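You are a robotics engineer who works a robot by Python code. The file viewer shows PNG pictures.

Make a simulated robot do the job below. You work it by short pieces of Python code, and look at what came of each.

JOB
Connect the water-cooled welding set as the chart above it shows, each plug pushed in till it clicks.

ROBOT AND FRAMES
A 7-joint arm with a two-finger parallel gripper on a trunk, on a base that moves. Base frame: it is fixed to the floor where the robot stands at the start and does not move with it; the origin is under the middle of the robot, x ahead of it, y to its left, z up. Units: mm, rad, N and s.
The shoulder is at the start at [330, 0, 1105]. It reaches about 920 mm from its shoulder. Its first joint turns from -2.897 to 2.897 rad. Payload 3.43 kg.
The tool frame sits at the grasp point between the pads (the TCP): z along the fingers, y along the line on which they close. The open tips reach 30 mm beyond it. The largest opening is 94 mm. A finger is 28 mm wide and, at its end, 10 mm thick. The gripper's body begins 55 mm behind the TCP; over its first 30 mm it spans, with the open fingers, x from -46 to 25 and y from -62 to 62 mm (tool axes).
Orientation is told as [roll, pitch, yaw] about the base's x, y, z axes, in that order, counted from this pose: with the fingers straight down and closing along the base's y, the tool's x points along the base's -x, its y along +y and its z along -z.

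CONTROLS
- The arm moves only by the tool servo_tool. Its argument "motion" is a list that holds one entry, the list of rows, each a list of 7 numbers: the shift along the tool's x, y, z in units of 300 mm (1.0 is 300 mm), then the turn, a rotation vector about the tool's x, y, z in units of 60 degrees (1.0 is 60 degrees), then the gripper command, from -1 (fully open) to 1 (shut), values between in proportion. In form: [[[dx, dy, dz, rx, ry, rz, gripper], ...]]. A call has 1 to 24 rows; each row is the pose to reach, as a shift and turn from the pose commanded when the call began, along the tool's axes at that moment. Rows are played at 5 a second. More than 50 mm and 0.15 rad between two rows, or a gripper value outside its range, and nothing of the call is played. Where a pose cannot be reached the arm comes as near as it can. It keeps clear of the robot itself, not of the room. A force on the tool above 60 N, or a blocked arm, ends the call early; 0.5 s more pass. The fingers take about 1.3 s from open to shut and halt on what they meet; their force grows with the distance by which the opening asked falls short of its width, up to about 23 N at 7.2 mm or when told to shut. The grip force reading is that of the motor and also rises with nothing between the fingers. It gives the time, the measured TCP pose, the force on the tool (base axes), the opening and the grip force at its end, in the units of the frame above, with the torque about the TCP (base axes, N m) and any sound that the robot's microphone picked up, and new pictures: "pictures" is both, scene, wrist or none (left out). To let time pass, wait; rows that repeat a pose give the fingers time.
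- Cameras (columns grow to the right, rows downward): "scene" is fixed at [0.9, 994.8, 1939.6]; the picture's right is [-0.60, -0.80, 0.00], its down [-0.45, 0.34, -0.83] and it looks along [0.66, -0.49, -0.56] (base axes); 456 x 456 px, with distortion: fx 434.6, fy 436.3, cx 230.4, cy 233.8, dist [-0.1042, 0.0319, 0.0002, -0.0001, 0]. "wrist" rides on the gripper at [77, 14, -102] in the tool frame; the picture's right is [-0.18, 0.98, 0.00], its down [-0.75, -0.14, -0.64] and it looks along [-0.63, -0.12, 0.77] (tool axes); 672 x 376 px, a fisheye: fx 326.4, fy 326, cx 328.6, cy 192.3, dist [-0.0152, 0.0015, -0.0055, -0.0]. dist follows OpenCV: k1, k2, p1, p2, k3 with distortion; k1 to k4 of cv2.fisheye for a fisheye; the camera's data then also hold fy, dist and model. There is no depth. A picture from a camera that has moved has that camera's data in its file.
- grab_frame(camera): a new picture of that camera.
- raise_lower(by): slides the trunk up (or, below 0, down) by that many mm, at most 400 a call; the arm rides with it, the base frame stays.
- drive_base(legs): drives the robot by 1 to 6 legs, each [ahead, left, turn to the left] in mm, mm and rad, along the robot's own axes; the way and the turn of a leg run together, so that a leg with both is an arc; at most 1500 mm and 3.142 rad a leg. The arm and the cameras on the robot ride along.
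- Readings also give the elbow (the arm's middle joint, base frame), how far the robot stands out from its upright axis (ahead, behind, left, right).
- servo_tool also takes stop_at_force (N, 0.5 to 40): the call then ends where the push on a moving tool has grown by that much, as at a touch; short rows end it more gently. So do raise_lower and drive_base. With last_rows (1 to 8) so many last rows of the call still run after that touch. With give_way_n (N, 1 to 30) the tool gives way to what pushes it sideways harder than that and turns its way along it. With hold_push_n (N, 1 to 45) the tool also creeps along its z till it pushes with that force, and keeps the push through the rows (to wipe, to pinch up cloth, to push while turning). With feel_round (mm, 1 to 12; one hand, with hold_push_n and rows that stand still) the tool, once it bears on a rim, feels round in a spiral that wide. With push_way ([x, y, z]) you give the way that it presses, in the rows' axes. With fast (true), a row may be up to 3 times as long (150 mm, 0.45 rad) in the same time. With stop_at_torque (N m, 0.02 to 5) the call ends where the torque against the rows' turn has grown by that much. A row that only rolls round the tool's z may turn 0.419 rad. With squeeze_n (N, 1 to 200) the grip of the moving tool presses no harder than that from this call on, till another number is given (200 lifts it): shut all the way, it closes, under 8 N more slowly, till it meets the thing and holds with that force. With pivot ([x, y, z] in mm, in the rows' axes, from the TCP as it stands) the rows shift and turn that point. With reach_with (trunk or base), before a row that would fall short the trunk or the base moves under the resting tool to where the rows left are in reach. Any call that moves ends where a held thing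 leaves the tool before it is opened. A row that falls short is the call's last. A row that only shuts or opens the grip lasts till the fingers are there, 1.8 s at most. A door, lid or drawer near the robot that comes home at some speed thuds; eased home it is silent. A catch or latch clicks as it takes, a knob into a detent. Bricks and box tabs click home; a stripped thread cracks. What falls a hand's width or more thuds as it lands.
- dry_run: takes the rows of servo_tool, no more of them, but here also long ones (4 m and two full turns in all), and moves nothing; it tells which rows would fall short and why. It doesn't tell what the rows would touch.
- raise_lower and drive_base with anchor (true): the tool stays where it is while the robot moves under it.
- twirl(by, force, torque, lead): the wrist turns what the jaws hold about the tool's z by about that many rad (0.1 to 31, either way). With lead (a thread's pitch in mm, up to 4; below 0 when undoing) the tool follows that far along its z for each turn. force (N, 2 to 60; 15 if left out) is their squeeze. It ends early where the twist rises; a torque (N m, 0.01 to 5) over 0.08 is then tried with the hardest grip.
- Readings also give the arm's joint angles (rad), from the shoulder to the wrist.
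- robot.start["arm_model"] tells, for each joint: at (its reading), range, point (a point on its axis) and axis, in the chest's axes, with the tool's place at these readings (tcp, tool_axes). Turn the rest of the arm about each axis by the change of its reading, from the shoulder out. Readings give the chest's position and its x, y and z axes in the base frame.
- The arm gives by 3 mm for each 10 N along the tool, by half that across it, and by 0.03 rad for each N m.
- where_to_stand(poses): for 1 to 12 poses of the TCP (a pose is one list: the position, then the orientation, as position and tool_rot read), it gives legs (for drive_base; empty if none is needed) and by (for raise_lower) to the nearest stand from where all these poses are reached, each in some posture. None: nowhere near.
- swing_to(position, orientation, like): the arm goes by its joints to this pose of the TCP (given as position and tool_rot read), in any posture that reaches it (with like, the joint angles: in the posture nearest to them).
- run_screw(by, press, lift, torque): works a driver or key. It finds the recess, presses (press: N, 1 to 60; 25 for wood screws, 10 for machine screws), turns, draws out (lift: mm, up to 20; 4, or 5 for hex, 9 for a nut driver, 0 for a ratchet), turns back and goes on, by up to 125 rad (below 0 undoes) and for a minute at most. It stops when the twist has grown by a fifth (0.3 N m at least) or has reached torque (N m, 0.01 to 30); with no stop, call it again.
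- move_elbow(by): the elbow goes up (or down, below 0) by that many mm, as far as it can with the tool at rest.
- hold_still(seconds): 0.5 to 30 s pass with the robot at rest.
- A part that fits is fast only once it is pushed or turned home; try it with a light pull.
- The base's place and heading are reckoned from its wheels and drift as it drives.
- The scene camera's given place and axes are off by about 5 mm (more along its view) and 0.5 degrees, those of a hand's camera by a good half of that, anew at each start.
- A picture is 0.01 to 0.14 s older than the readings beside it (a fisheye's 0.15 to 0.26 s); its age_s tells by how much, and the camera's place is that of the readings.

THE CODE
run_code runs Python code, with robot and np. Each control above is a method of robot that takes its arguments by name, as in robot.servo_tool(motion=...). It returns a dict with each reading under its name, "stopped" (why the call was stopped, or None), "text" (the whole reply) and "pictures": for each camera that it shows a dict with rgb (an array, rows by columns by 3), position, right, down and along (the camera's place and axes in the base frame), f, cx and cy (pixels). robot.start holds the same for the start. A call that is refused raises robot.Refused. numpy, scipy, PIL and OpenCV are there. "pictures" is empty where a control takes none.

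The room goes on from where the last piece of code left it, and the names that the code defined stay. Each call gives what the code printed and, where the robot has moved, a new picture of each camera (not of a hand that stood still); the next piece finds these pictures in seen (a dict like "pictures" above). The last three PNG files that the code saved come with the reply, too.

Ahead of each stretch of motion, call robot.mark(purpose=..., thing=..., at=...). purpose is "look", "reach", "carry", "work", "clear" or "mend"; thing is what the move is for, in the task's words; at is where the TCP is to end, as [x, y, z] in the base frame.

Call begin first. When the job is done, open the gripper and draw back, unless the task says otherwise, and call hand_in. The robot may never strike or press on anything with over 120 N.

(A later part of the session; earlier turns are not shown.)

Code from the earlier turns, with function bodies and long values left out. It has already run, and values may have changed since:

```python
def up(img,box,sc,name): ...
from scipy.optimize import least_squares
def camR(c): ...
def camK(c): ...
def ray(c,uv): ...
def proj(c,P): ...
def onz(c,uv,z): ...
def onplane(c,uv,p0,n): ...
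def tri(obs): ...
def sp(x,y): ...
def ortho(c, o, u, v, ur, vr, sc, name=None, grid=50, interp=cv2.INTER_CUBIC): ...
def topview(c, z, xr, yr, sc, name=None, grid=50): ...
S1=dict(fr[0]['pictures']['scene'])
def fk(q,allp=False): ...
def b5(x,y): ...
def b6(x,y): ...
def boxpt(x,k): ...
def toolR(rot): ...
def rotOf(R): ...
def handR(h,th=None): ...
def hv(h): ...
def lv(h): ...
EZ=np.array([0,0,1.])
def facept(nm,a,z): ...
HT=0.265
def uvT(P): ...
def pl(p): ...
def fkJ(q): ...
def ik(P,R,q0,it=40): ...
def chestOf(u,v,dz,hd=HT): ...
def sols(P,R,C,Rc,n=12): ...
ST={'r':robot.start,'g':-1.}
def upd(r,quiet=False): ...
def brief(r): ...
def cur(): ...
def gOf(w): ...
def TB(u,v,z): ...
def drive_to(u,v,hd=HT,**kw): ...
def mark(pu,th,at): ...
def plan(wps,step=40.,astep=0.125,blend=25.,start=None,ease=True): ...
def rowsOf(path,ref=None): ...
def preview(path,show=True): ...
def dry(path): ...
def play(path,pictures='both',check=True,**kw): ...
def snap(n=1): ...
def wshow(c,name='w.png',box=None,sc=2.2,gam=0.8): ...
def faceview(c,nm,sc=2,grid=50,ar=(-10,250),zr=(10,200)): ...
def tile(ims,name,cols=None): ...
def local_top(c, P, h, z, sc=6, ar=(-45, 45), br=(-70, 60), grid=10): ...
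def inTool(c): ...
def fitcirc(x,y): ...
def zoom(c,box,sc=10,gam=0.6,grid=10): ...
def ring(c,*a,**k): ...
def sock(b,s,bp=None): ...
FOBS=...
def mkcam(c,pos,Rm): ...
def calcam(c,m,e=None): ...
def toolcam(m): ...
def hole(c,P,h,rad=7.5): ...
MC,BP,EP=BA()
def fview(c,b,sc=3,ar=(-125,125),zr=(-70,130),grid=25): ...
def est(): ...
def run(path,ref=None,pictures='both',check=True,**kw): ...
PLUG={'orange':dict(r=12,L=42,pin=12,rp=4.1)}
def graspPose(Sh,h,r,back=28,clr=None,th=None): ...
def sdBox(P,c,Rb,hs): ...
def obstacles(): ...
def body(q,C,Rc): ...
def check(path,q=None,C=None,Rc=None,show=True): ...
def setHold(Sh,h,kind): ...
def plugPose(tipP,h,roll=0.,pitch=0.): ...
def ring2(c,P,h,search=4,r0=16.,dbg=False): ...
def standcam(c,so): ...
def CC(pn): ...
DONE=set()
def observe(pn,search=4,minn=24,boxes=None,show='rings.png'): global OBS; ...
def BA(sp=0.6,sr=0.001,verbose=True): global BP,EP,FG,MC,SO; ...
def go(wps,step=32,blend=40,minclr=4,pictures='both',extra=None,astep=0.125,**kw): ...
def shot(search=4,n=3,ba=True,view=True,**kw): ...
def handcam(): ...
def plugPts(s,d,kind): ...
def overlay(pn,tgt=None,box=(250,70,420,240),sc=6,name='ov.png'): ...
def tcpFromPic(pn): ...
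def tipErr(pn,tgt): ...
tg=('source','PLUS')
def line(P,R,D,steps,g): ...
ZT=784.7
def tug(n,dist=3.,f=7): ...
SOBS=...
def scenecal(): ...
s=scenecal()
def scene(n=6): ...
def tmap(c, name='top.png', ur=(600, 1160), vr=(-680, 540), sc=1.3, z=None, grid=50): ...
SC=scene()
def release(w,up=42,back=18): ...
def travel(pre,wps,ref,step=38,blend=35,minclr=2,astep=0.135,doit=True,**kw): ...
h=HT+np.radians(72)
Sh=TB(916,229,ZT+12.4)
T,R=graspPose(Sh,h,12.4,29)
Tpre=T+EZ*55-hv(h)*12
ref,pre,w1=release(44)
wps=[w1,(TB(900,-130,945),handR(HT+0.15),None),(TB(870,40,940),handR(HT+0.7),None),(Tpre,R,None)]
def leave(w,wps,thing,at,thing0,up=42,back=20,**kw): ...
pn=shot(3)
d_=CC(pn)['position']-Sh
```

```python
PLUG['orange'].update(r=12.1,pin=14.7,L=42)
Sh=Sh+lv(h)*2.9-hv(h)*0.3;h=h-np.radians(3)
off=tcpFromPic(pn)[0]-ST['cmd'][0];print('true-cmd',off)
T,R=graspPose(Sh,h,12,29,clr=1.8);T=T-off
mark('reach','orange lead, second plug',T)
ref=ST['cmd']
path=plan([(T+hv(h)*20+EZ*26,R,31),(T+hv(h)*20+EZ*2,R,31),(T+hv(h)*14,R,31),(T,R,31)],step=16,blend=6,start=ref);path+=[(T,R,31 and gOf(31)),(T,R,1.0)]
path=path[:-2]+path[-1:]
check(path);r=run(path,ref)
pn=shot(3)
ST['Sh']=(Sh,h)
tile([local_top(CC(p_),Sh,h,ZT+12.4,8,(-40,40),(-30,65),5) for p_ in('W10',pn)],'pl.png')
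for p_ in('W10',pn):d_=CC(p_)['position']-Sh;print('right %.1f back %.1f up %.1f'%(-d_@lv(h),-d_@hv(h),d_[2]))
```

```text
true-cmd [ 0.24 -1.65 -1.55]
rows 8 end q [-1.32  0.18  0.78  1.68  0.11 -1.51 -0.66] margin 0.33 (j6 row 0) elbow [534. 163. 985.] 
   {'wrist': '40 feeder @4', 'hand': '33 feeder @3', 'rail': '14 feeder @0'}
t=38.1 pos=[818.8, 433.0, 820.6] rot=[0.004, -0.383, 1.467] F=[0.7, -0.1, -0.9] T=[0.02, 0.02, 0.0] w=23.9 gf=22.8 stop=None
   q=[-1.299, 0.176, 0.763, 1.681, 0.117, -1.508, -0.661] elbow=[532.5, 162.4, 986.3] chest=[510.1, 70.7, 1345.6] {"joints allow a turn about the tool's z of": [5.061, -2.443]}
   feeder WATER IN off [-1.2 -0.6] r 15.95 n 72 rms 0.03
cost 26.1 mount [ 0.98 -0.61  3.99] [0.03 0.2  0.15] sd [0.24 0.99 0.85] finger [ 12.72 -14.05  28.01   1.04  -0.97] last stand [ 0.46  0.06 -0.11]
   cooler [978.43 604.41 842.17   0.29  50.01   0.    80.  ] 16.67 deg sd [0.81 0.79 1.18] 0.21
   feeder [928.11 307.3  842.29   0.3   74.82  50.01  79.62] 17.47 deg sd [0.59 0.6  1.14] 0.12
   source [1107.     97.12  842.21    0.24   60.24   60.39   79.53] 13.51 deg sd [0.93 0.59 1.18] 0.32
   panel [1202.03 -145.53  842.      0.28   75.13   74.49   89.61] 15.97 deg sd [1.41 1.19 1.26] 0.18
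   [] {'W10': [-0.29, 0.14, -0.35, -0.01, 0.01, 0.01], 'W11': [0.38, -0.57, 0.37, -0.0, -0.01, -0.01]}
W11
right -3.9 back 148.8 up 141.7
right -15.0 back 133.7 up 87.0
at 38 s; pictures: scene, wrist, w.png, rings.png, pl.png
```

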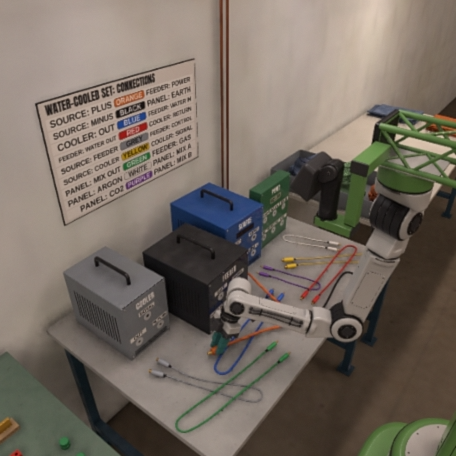

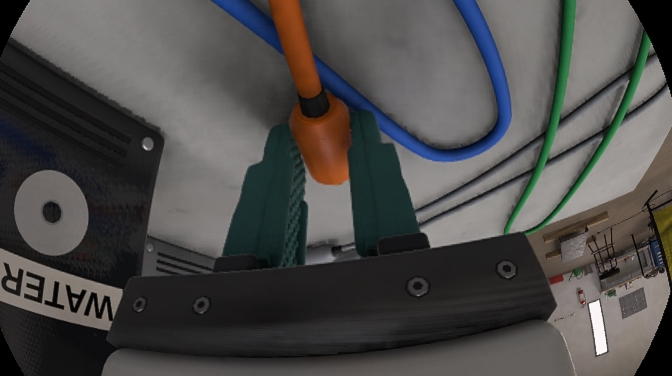

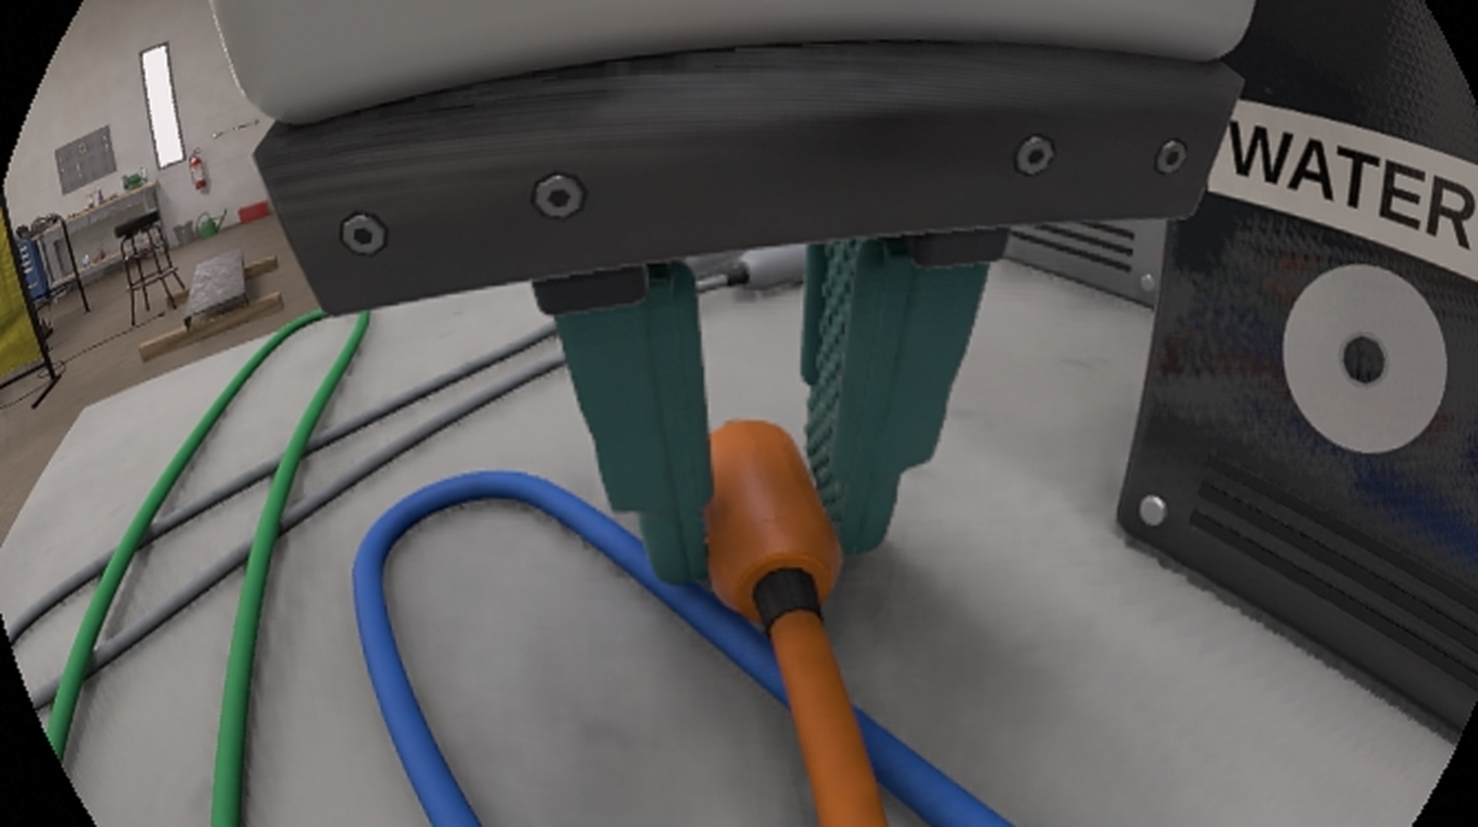

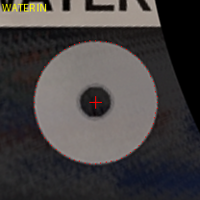

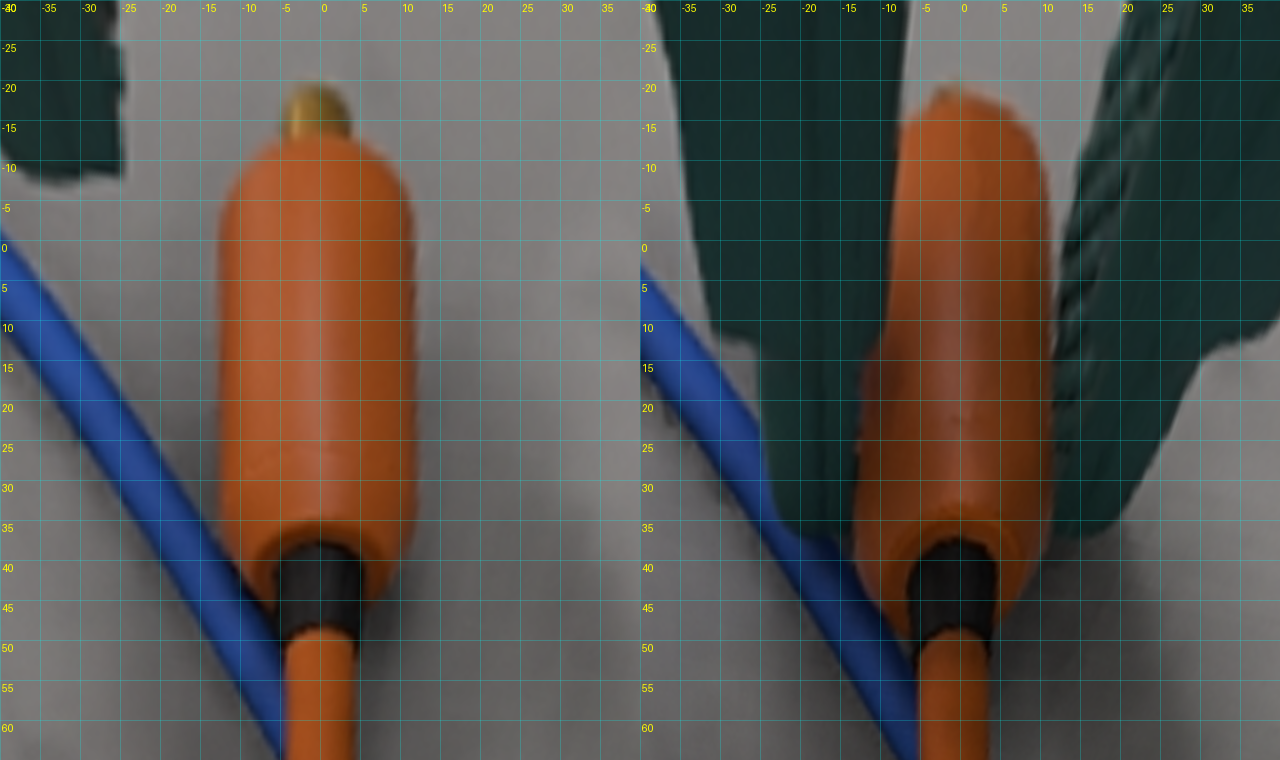

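```python
ZT=782.2;PLUG['orange'].update(r=12.5,pin=15,L=42.5,rb=5.7)
FOBS+=[]
def setHold(Sh,h,kind,pn=None):
    P,R=tcpFromPic(pn or ST['pn']);d=R.T@hv(h);d[1]=0;d/=np.linalg.norm(d);s=R.T@(Sh-P);print('in-hand',s,d);s[1]=0
    ST['hold']=dict(s=s,d=d,kind=kind);ST['gpn']=pn or ST['pn']
Sh2=Sh+hv(h)*2.6+lv(h)*0.4;Sh2[2]=ZT+12.5
setHold(Sh2,h,'orange');overlay(pn,None,(270,70,390,215),6,'ov0.png')
def cmdOff():
    P,R=tcpFromPic(ST['pn']);return P-ST['cmd'][0]
tg=('feeder','POWER');S=sock(*tg);hs=BP['feeder'][3];P,R=ST['cmd']
Tq,Rq=plugPose(S-hv(hs)*20,hs,0.0)
mark('carry','orange lead, second plug',plugPose(S,hs)[0])
go([(P+EZ*50-hv(HT)*8,R,None),(TB(865,130,915),handR(HT+0.45),None),(TB(868,10,890),handR(hs),None),(Tq,Rq,None)],step=30,blend=35)
pn=shot(3,minn=18);overlay(pn,tg);e=tipErr(pn,tg)
```

```text
in-hand [-18.13  -0.41  35.06] [-0.93  0.    0.37]
rows 15 end q [-1.34 -0.22  0.88  2.04  0.   -1.55  0.47] margin 0.32 (j6 row 7) elbow [541.  13. 979.] 
   {'wrist': '50 feeder @0', 'hand': '41 feeder @0', 'rail': '21 feeder @0'}
t=41.5 pos=[889.6, 215.7, 867.6] rot=[0.002, -0.38, 0.301] F=[0.4, 1.1, -1.5] T=[0.04, 0.0, 0.01] w=24.0 gf=23.0 stop=None
   q=[-1.356, -0.223, 0.906, 2.035, 0.009, -1.552, 0.469] elbow=[543.3, 12.5, 981.4] chest=[510.1, 70.6, 1345.5] {"joints allow a turn about the tool's z of": [2.618, -4.538]}
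   cooler OUT off [-1.2 -1.6] r 15.99 n 59 rms 0.11
   feeder WATER IN off [-0.4 -1.4] r 15.97 n 72 rms 0.07
   feeder WATER OUT off [-0.1 -1.3] r 15.98 n 72 rms 0.08
   feeder POWER off [ 0.2 -1.2] r 15.93 n 29 rms 0.08
   feeder GAS off [-0.6 -1. ] r 15.93 n 56 rms 0.07
   source MINUS off [ 0.1 -1. ] r 15.85 n 36 rms 0.09
   panel EARTH off [ 0.4 -0.7] r 15.92 n 68 rms 0.13
   panel MIX OUT off [-0.4 -0. ] r 15.90 n 68 rms 0.10
cost 30.2 mount [ 0.99 -0.52  3.92] [0.03 0.19 0.18] sd [0.23 0.96 0.78] finger [ 12.67 -14.06  27.93   1.05  -0.99] last stand [ 0.38  0.16 -0.09]
   cooler [978.52 604.58 842.16   0.29  50.06  -0.    80.  ] 16.65 deg sd [0.77 0.76 1.12] 0.19
   feeder [928.14 307.16 842.2    0.3   74.89  50.18  79.73] 17.45 deg sd [0.57 0.47 1.1 ] 0.10
   source [1106.88   97.08  842.2     0.23   60.21   60.43   79.6 ] 13.40 deg sd [0.88 0.55 1.12] 0.31
   panel [1201.04 -144.87  842.19    0.28   74.93   74.61   89.71] 15.96 deg sd [1.21 1.03 1.16] 0.18
   [] {'W11': [0.34, -0.62, 0.23, -0.0, -0.01, -0.01], 'W12': [0.45, 0.05, 0.69, 0.05, -0.0, -0.02]}
W12
tip (along,left,up) [-19.74  -0.96  -0.92] axis err yaw -0.32 pitch -0.20 deg
at 42 s; pictures: scene, wrist, w.png, rings.png, ov.png
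```

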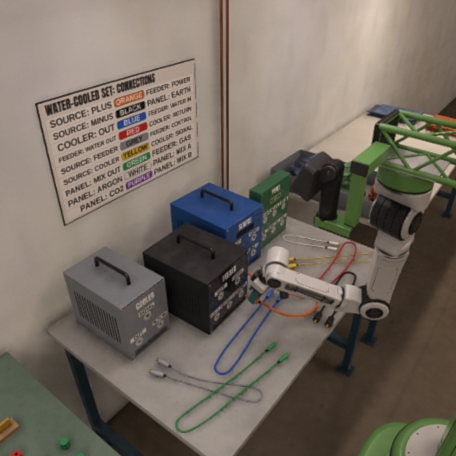

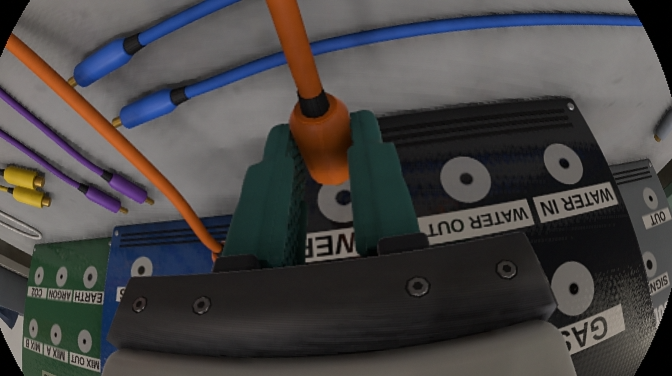

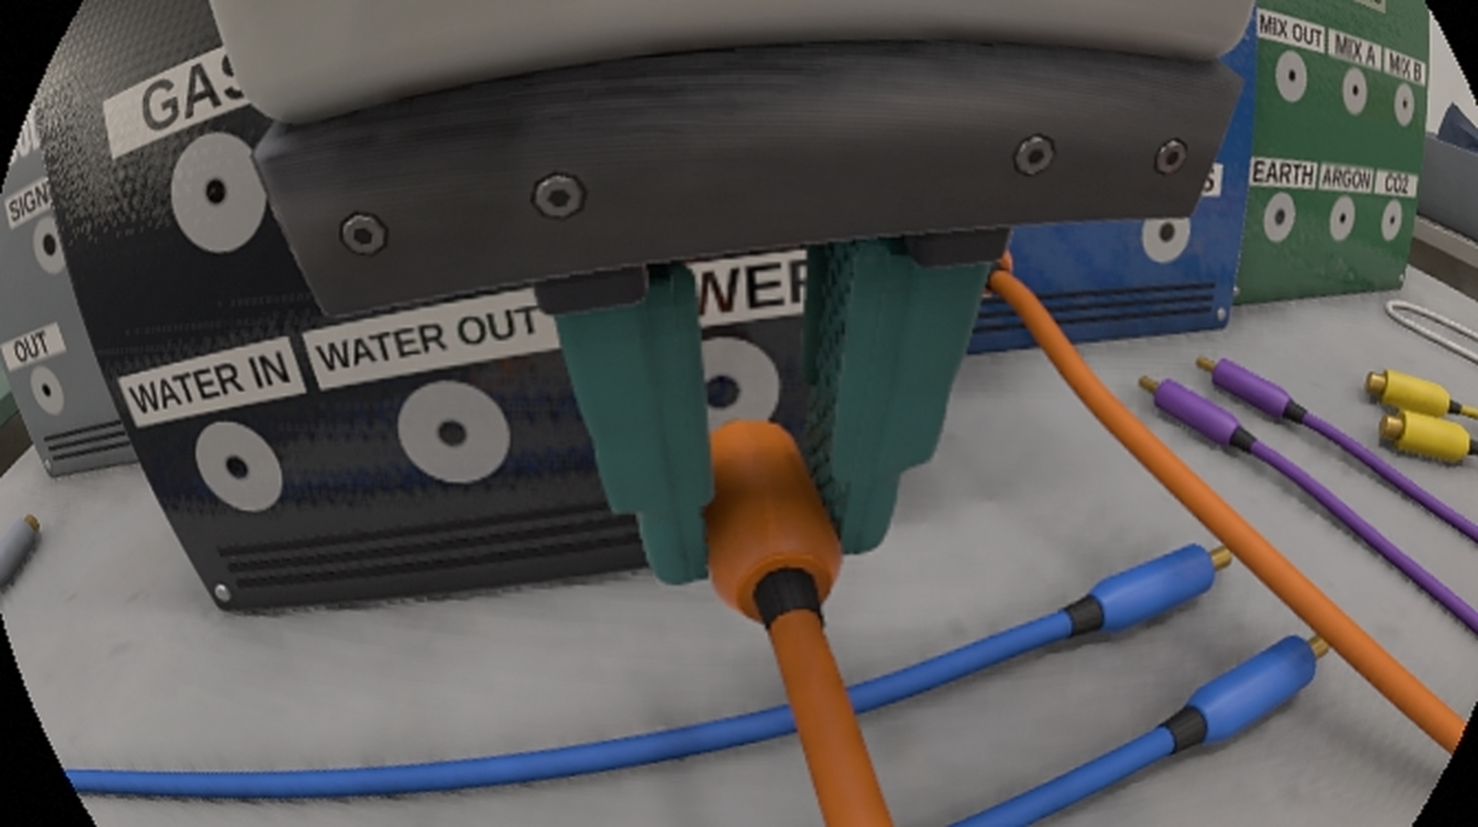

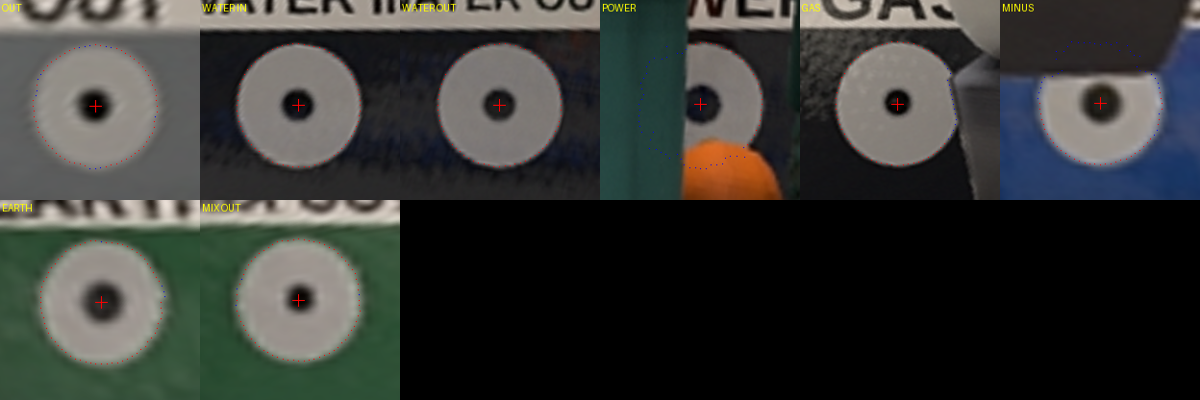

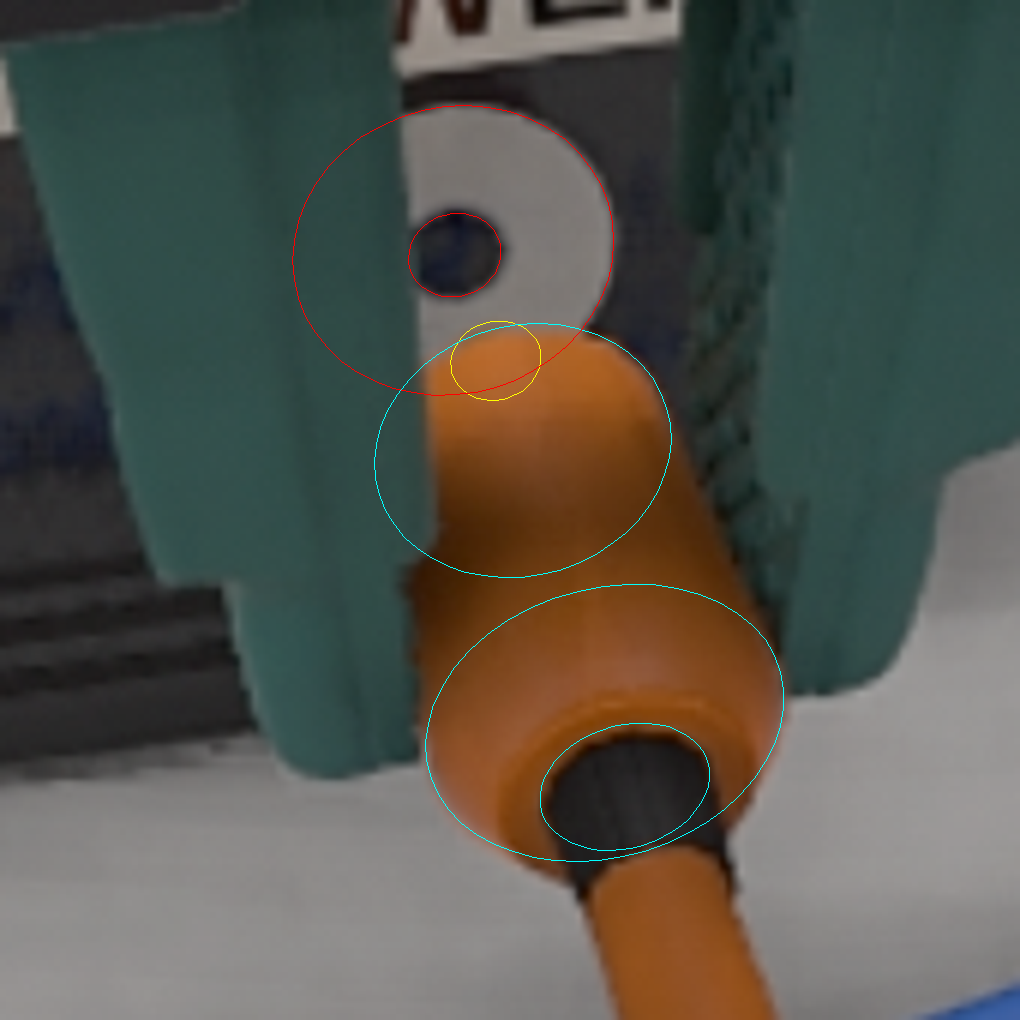

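```python
def push(tg,e,thing,f=15,over=5.,bias=(0,0)):
    hs=BP[tg[0]][3];n=hv(hs);P,R=ST.get('cmd') or est();P0=P-lv(hs)*(e[1]+bias[0])-EZ*(e[2]+bias[1]);pin=PLUG[ST['hold']['kind']]['pin'];gap=-e[0]
    mark('work',thing,P0+n*(gap+pin))
    k=max(1,int(np.ceil((gap-3)/4.8)));st=[(gap-3)/k]*k;m=int(np.ceil((pin+over+3)/2.6));st+=[(pin+over+3)/m]*m
    Pm=est()[0]
    r=run(line(P0,R,n,st,1.0),(P,R),check=False,stop_at_force=f)
    depth=(est()[0]-Pm)@n-gap;F=np.array(r['contact_force'])
    print('depth %.1f of %.1f; force along %.1f left %.1f up %.1f; heard %s'%(depth,pin,F@n,F@lv(hs),F[2],r.get('heard')));return r,depth
r,dp=push(tg,e,'orange plug into FEEDER: POWER',15,5,(-0.2,-0.5))
pn=shot(3,minn=18);overlay(pn,tg);e=tipErr(pn,tg)
```

```text
t=44.6 pos=[924.2, 226.9, 868.7] rot=[-0.004, -0.364, 0.3] F=[-9.8, -5.8, 0.0] T=[-0.11, 0.26, -0.08] w=23.9 gf=23.3 stop=None
   q=[-1.323, 0.068, 1.094, 1.895, -0.133, -1.567, 0.169] elbow=[543.4, 114.7, 980.7] chest=[509.7, 70.5, 1345.6] {"joints allow a turn about the tool's z of": [4.887, -3.142], 'heard': 'snap'}
depth 16.7 of 15.0; force along -11.1 left -2.6 up 0.0; heard snap
   feeder WATER IN off [-0.1  0.3] r 15.88 n 71 rms 0.07
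   feeder WATER OUT off [-0.3  0.2] r 15.88 n 72 rms 0.06
   feeder GAS off [-0.1  0.1] r 15.94 n 72 rms 0.05
   source MINUS off [-1.8 -0.4] r 15.82 n 65 rms 0.09
   panel EARTH off [-2.3 -0.5] r 15.73 n 62 rms 0.11
   panel MIX OUT off [-2.3 -0.7] r 15.74 n 65 rms 0.12
cost 33.4 mount [ 1.02 -0.77  4.06] [0.03 0.17 0.18] sd [0.22 0.94 0.74] finger [ 12.8  -13.92  28.15   1.03  -0.99] last stand [ 0.51  0.29 -0.07]
   cooler [978.64 604.68 841.83   0.29  50.07   0.    80.  ] 16.67 deg sd [0.76 0.75 1.09] 0.19
   feeder [928.24 307.19 841.89   0.3   74.9   50.22  79.77] 17.45 deg sd [0.56 0.43 1.07] 0.09
   source [1107.03   97.27  841.78    0.23   60.23   60.55   79.69] 13.36 deg sd [0.85 0.52 1.07] 0.31
   panel [1201.17 -144.84  841.83    0.28   74.98   74.7    89.77] 15.98 deg sd [1.17 0.98 1.12] 0.18
   [] {'W12': [0.56, 0.03, 0.7, 0.06, 0.0, 0.0], 'W13': [-0.41, -0.42, 0.17, -0.06, -0.03, -0.06]}
W13
tip (along,left,up) [15.43 -0.04  0.41] axis err yaw -0.40 pitch -0.97 deg
at 45 s; pictures: scene, wrist, w.png, rings.png, ov.png
```

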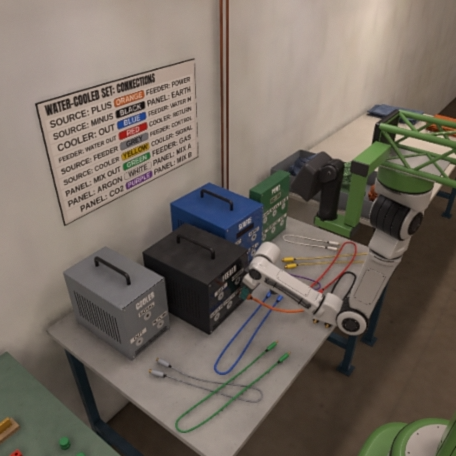

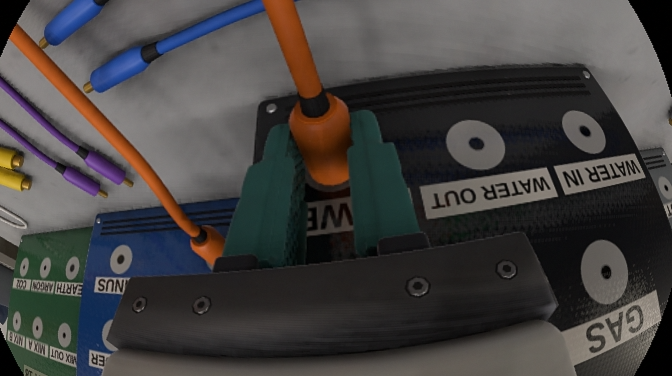

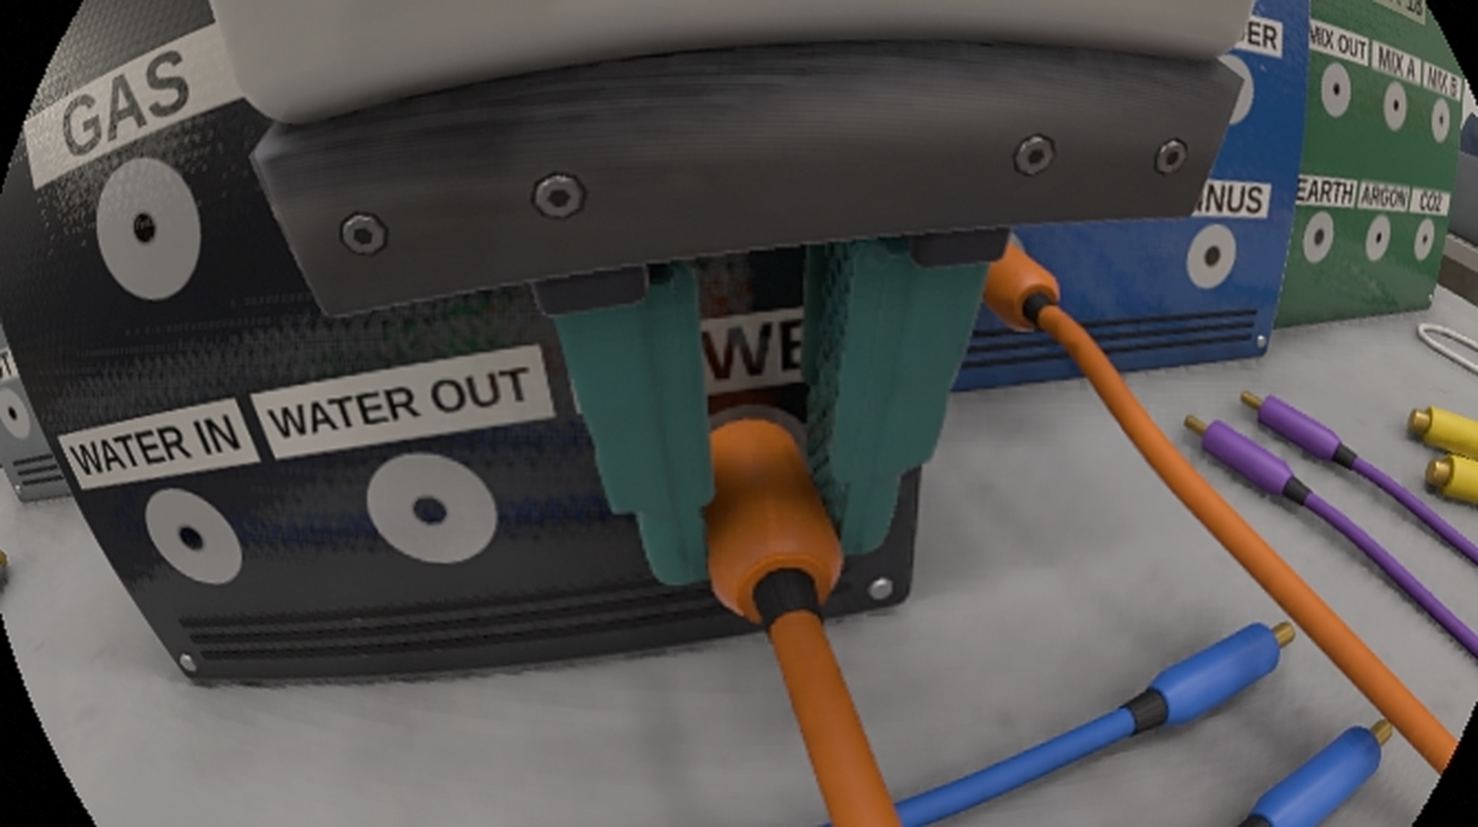

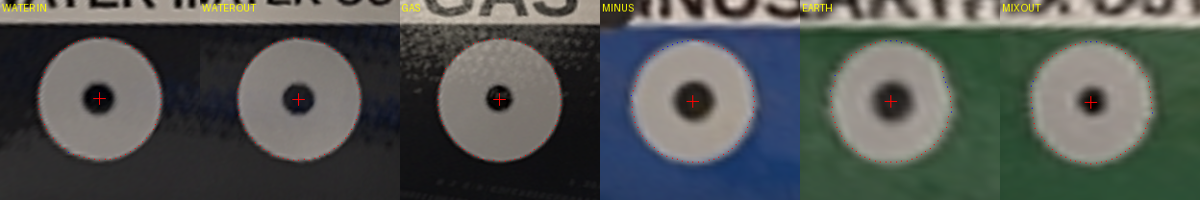

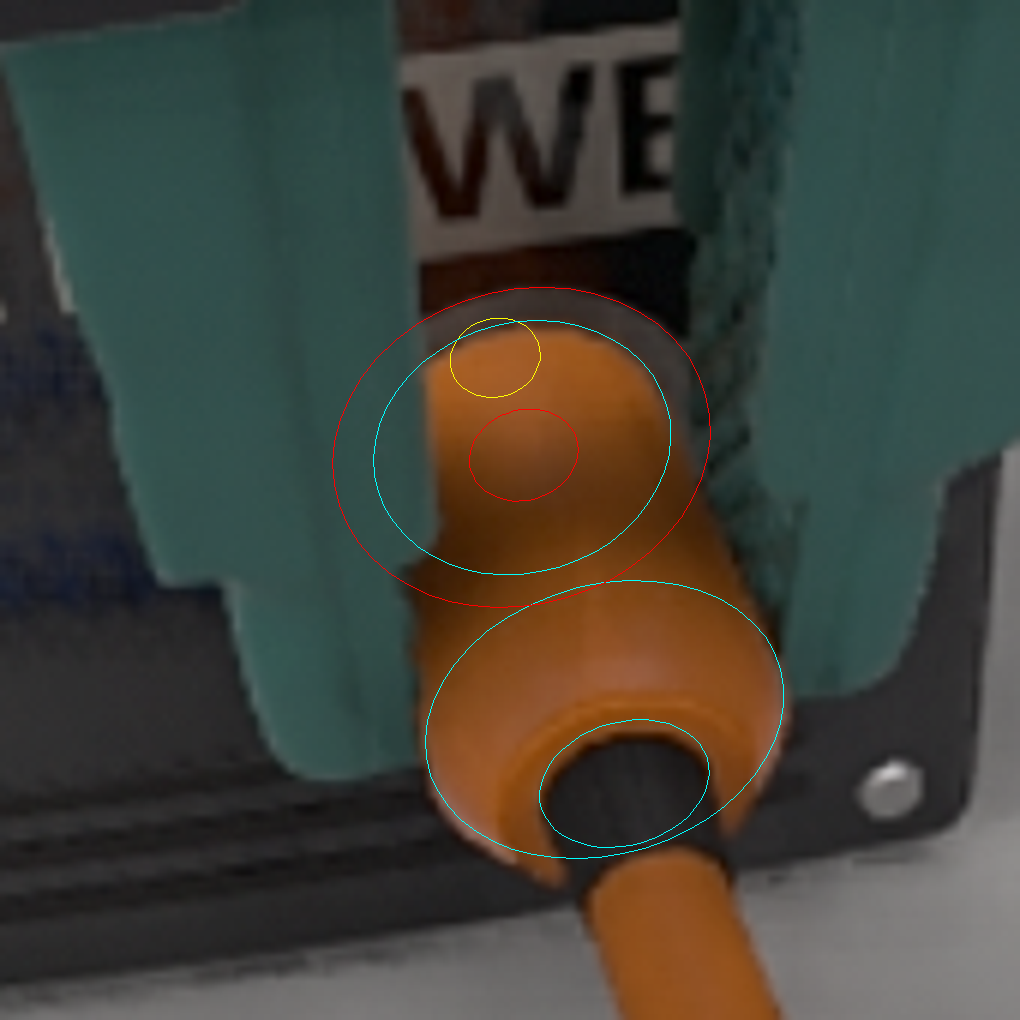

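```python
def tug(tg,thing,want=4.):
    n=hv(BP[tg[0]][3]);F=np.array(ST['r']['contact_force'])@n;dist=float(np.clip((want-F)*0.35,2,7));ref=ST.get('cmd') or est();P,R=ref;P0=np.array(ST['r']['position'])
    mark('work','light pull on '+thing,P-n*dist)
    r=run(line(P,R,-n,[dist/2]*2,1.),ref,pictures='wrist',check=False)
    F2=np.array(r['contact_force'])@n;print('pull: force along socket %.1f N, moved %.1f of %.1f'%(F2,(np.array(r['position'])-P0)@n,dist),r.get('heard'))
    if F2>2.0: DONE.add(tg)
    return F2
tug(tg,'orange plug')
SC=scene();tmap(SC)
tmap(CC('W12'),'top2.png',(700,1100),(-450,300),2)
```

```text
t=45.5 pos=[923.7, 226.9, 867.7] rot=[-0.002, -0.383, 0.3] F=[6.2, -0.3, -2.1] T=[-0.02, -0.14, -0.1] w=23.9 gf=23.7 stop=None
   q=[-1.347, 0.024, 1.086, 1.911, -0.11, -1.548, 0.215] elbow=[543.3, 97.0, 977.8] chest=[510.6, 70.6, 1345.5] {"joints allow a turn about the tool's z of": [4.887, -3.142]}
pull: force along socket 5.8 N, moved -0.5 of 5.3 None
at 46 s; pictures: scene, wrist, top.png, top2.png
```

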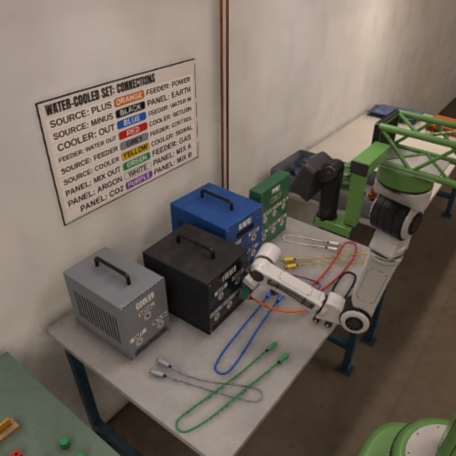

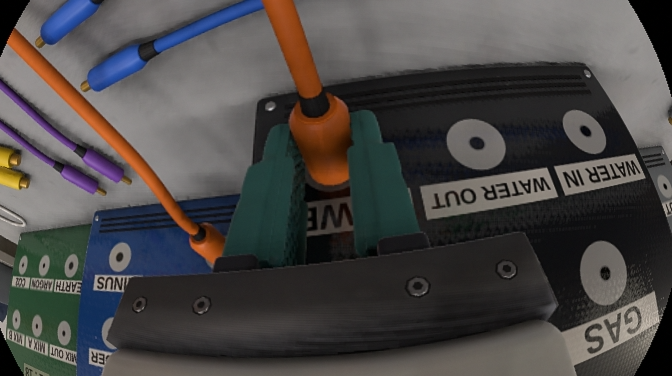

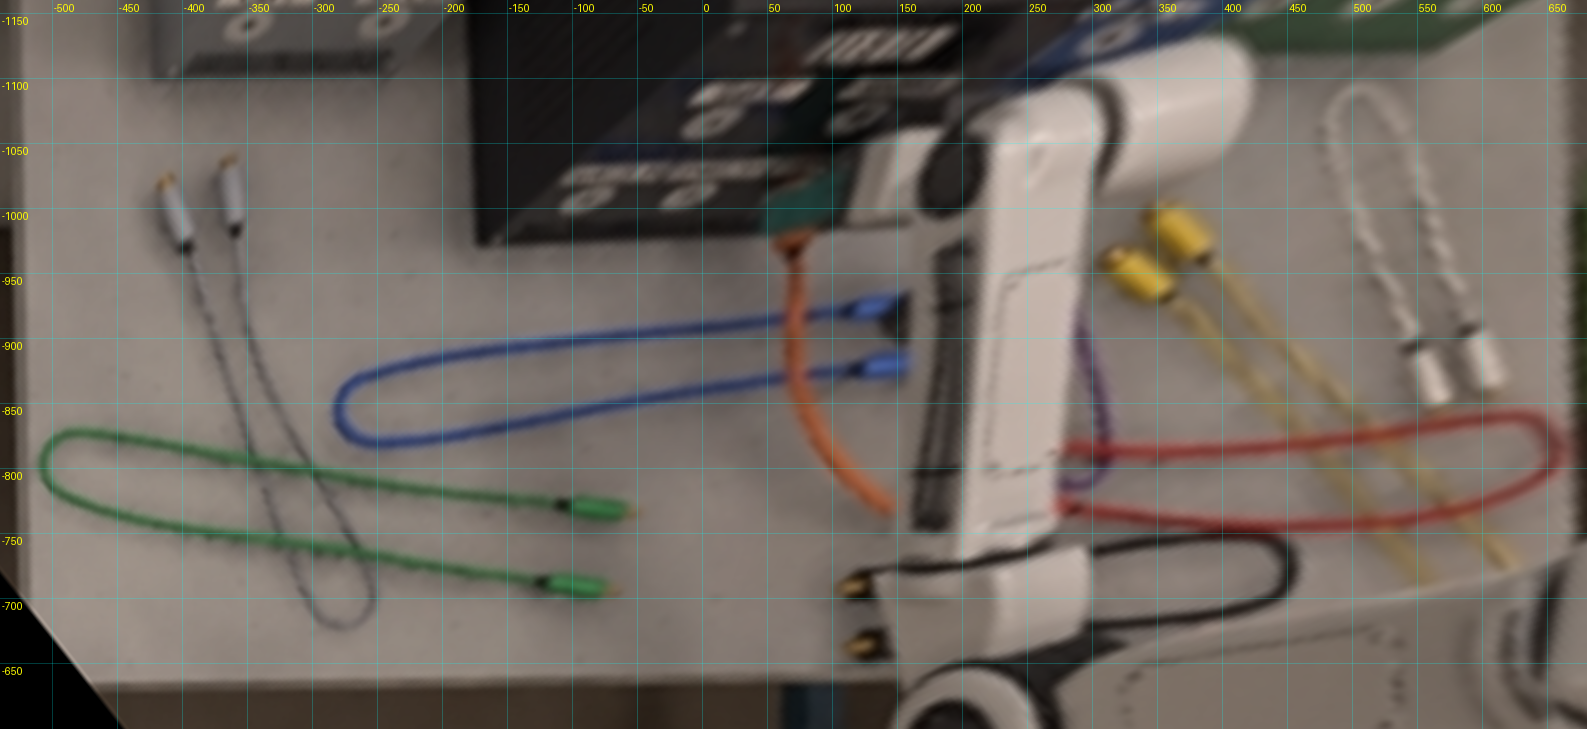

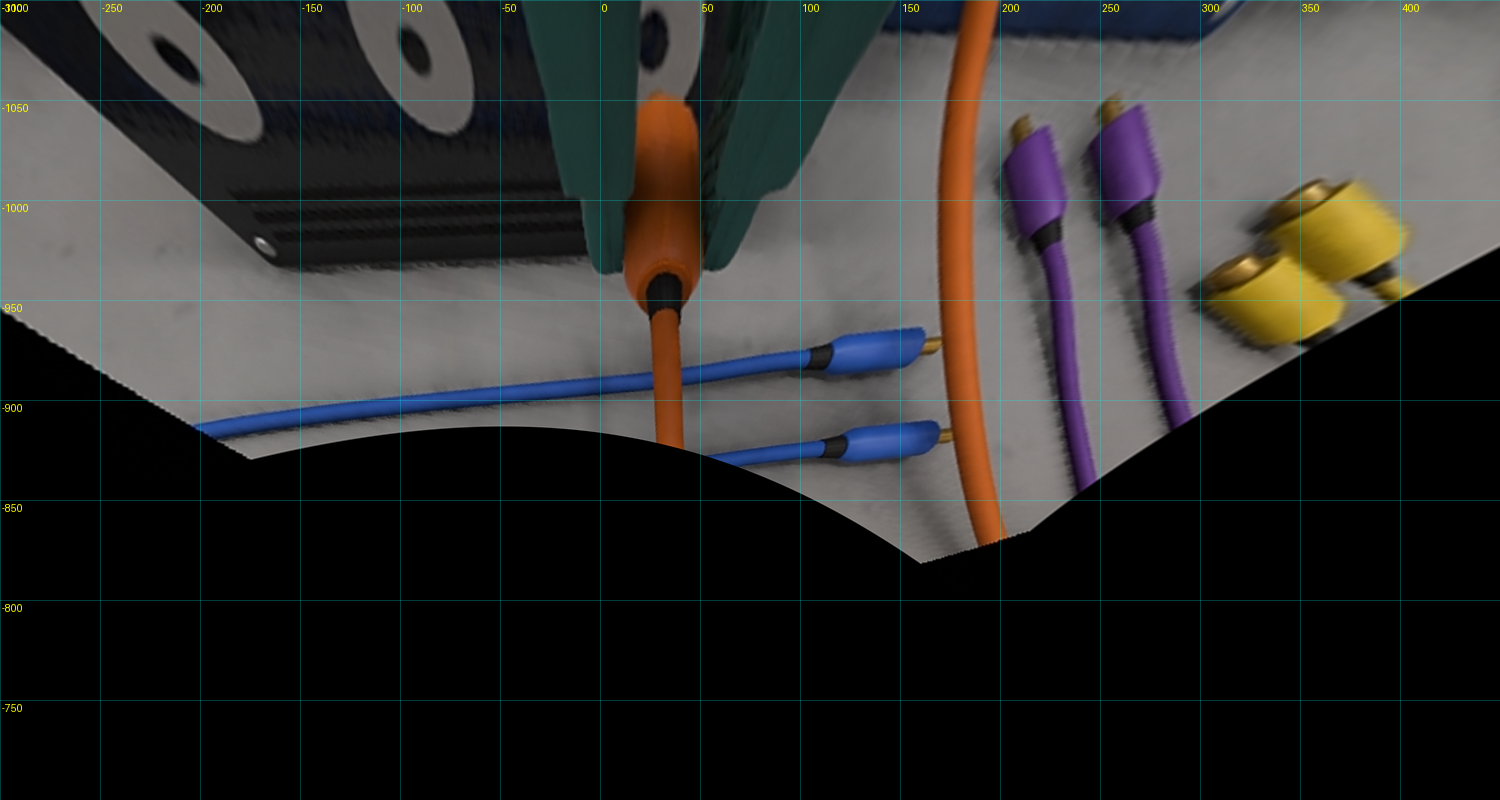

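```python
U=TB(844,279,ZT+3.7);hU=HT+0.08
Tu=np.r_[U[:2],ZT+31];Ru=handR(hU,0.)
r=leave(40,[(TB(880,60,925),handR(HT,0.28),30),(Tu+EZ*50,Ru,26)],'blue lead, bend',Tu,'orange plug in FEEDER: POWER')
pn=shot(3,ba=False)
tile([local_top(CC(pn),U,hU,ZT+3.7,6,(-50,70),(-50,50),5)],'pl.png')
print(cmdOff())
```

```text
rows 12 end q [-1.46  0.45  0.77  1.5  -0.32 -1.82  0.6 ] margin 0.12 (j6 row 6) elbow [ 505.  257. 1023.] 
   {'wrist': '69 feeder @0', 'hand': '26 feeder @0', 'rail': '10 feeder @0'}
t=48.4 pos=[892.3, 230.9, 913.2] rot=[-0.004, -0.361, 0.303] F=[0.5, 0.1, -0.5] T=[-0.02, -0.01, 0.01] w=39.1 gf=0.1 stop=None
   q=[-1.377, -0.03, 1.021, 2.084, -0.096, -1.724, 0.302] elbow=[542.1, 80.9, 975.1] chest=[510.1, 70.5, 1345.5] {"joints allow a turn about the tool's z of": [2.618, -4.363]}
t=50.5 pos=[739.8, 492.7, 861.6] rot=[-0.003, 0.005, 0.347] F=[-0.3, -0.5, -0.4] T=[-0.02, -0.01, 0.01] w=26.9 gf=0.0 stop=None
   q=[-1.443, 0.443, 0.737, 1.489, -0.302, -1.82, 0.609] elbow=[508.7, 256.4, 1023.2] chest=[510.0, 70.7, 1345.3] {"joints allow a turn about the tool's z of": [2.967, -3.84]}
W14
[-2.22  1.51 -1.59]
at 50 s; pictures: scene, wrist, w.png, pl.png
```

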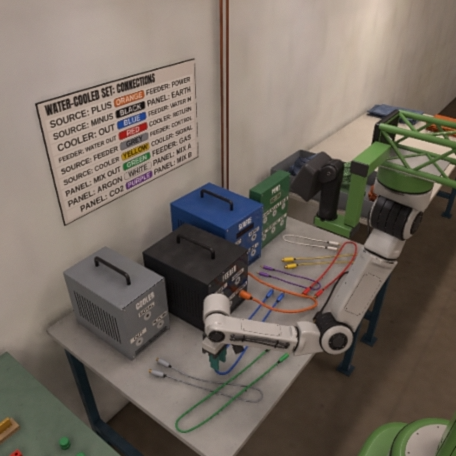

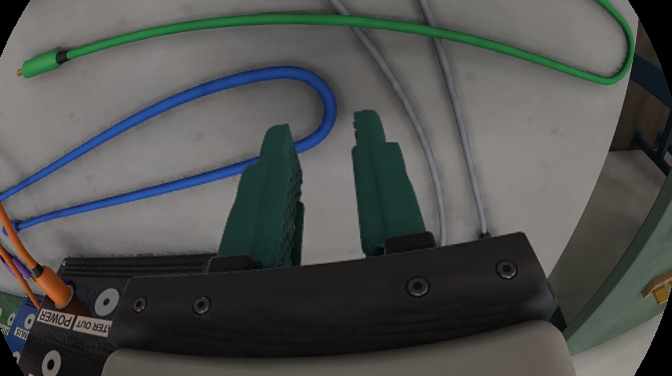

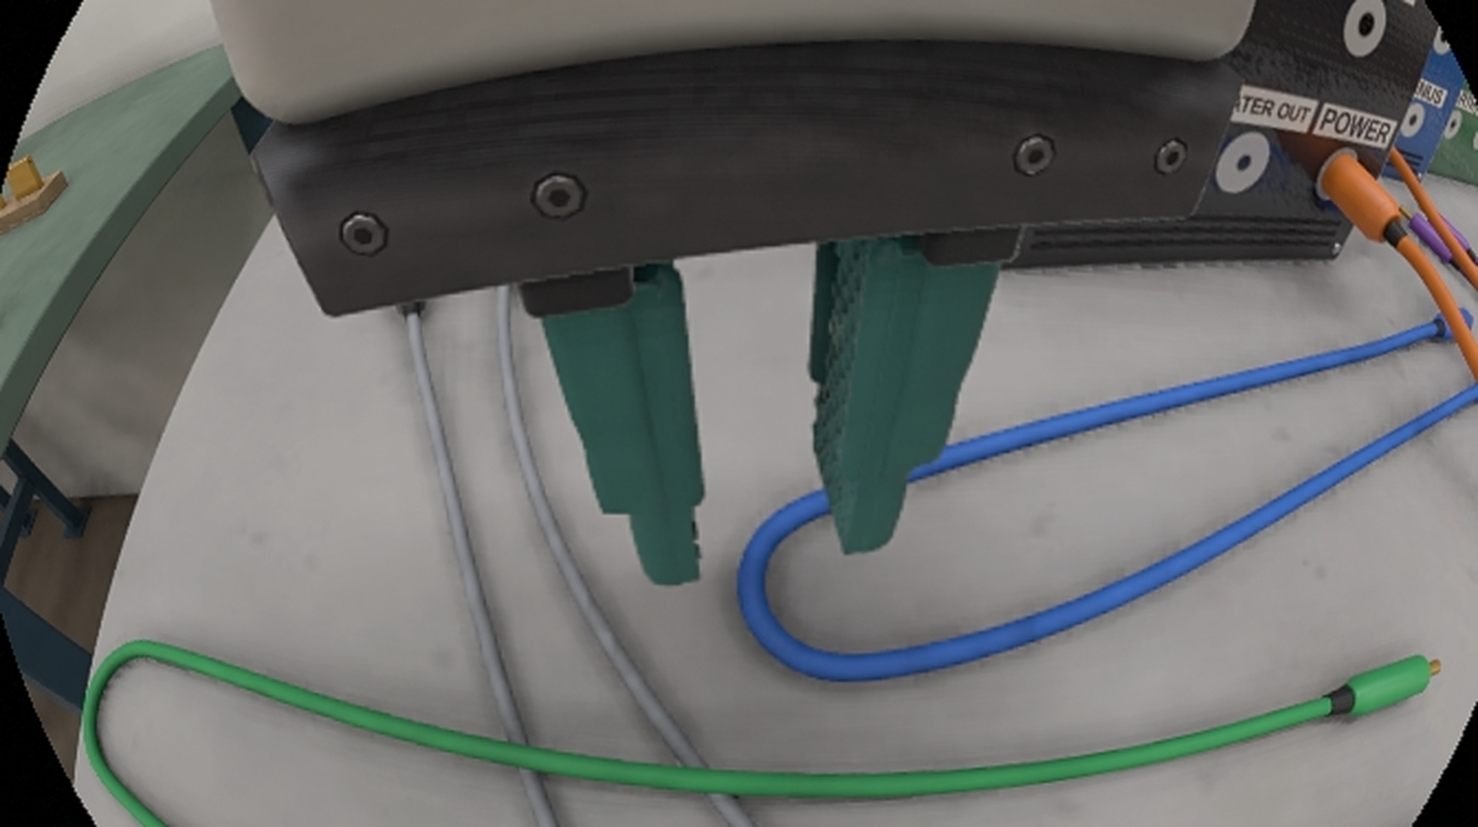

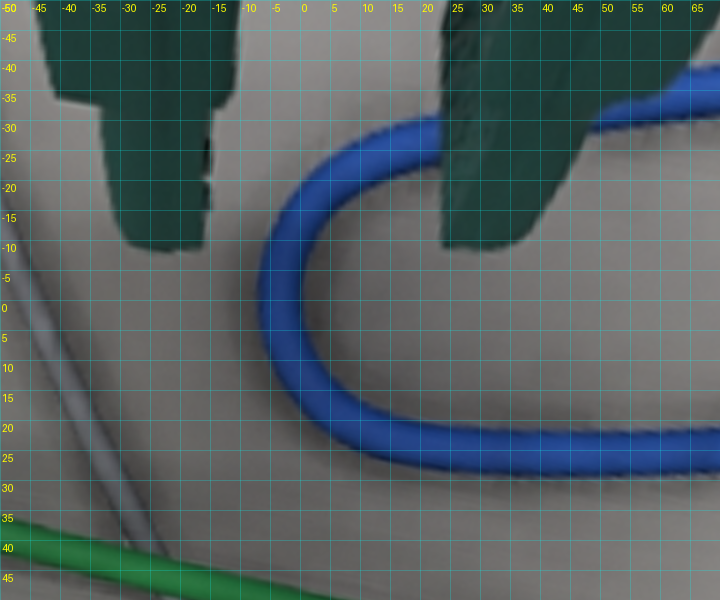

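```python
U2=U+lv(hU)*1.5+hv(hU)*1.5;off=cmdOff()
Tu=np.r_[U2[:2],ZT+30]-off
mark('reach','blue lead, bend',Tu+off)
go([(Tu+EZ*6,Ru,None)],step=22,pictures=None,minclr=0)
P,R=ST['cmd']
r=run(line(P,R,-EZ,[2,2,1.5,1.5,1.5,1.5,1.5],ST['g']),(P,R),check=False,stop_at_force=3)
pn=shot(3,ba=False);print('tcp z by reading',r['position'][2],'by picture',tcpFromPic(pn)[0][2])
```

```text
rows 4 end q [-1.43  0.42  0.74  1.39 -0.28 -1.7   0.62] margin 0.21 (j6 row 0) elbow [ 512.  249. 1018.] 
   {}
t=51.5 pos=[745.0, 490.4, 819.0] rot=[-0.001, 0.006, 0.349] F=[-1.6, -1.0, -0.6] T=[0.0, 0.02, 0.02] w=26.9 gf=0.0 stop=None
   q=[-1.436, 0.431, 0.763, 1.377, -0.293, -1.698, 0.609] elbow=[508.1, 252.3, 1018.1] chest=[510.0, 70.7, 1345.3] {"joints allow a turn about the tool's z of": [2.793, -3.84]}
t=53.7 pos=[744.9, 489.8, 810.4] rot=[0.001, 0.005, 0.349] F=[-0.7, -1.4, 0.7] T=[-0.03, 0.0, -0.02] w=26.9 gf=0.1 stop=stopped in row 7: the force on the tool changed by as much as was asked; the commanded pose now lies on the row's line, as far along as the tool got
   q=[-1.429, 0.426, 0.761, 1.354, -0.288, -1.672, 0.613] elbow=[509.7, 249.5, 1018.8] chest=[510.0, 70.7, 1345.3] {"joints allow a turn about the tool's z of": [2.793, -3.84], 'stopped in row 7': "the force on the tool changed by as much as was asked; the commanded pose now lies on the row's line, as far along as the tool got"}
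W15
tcp z by reading 810.4 by picture 810.3611920653693
at 54 s; pictures: scene, wrist, w.png
```

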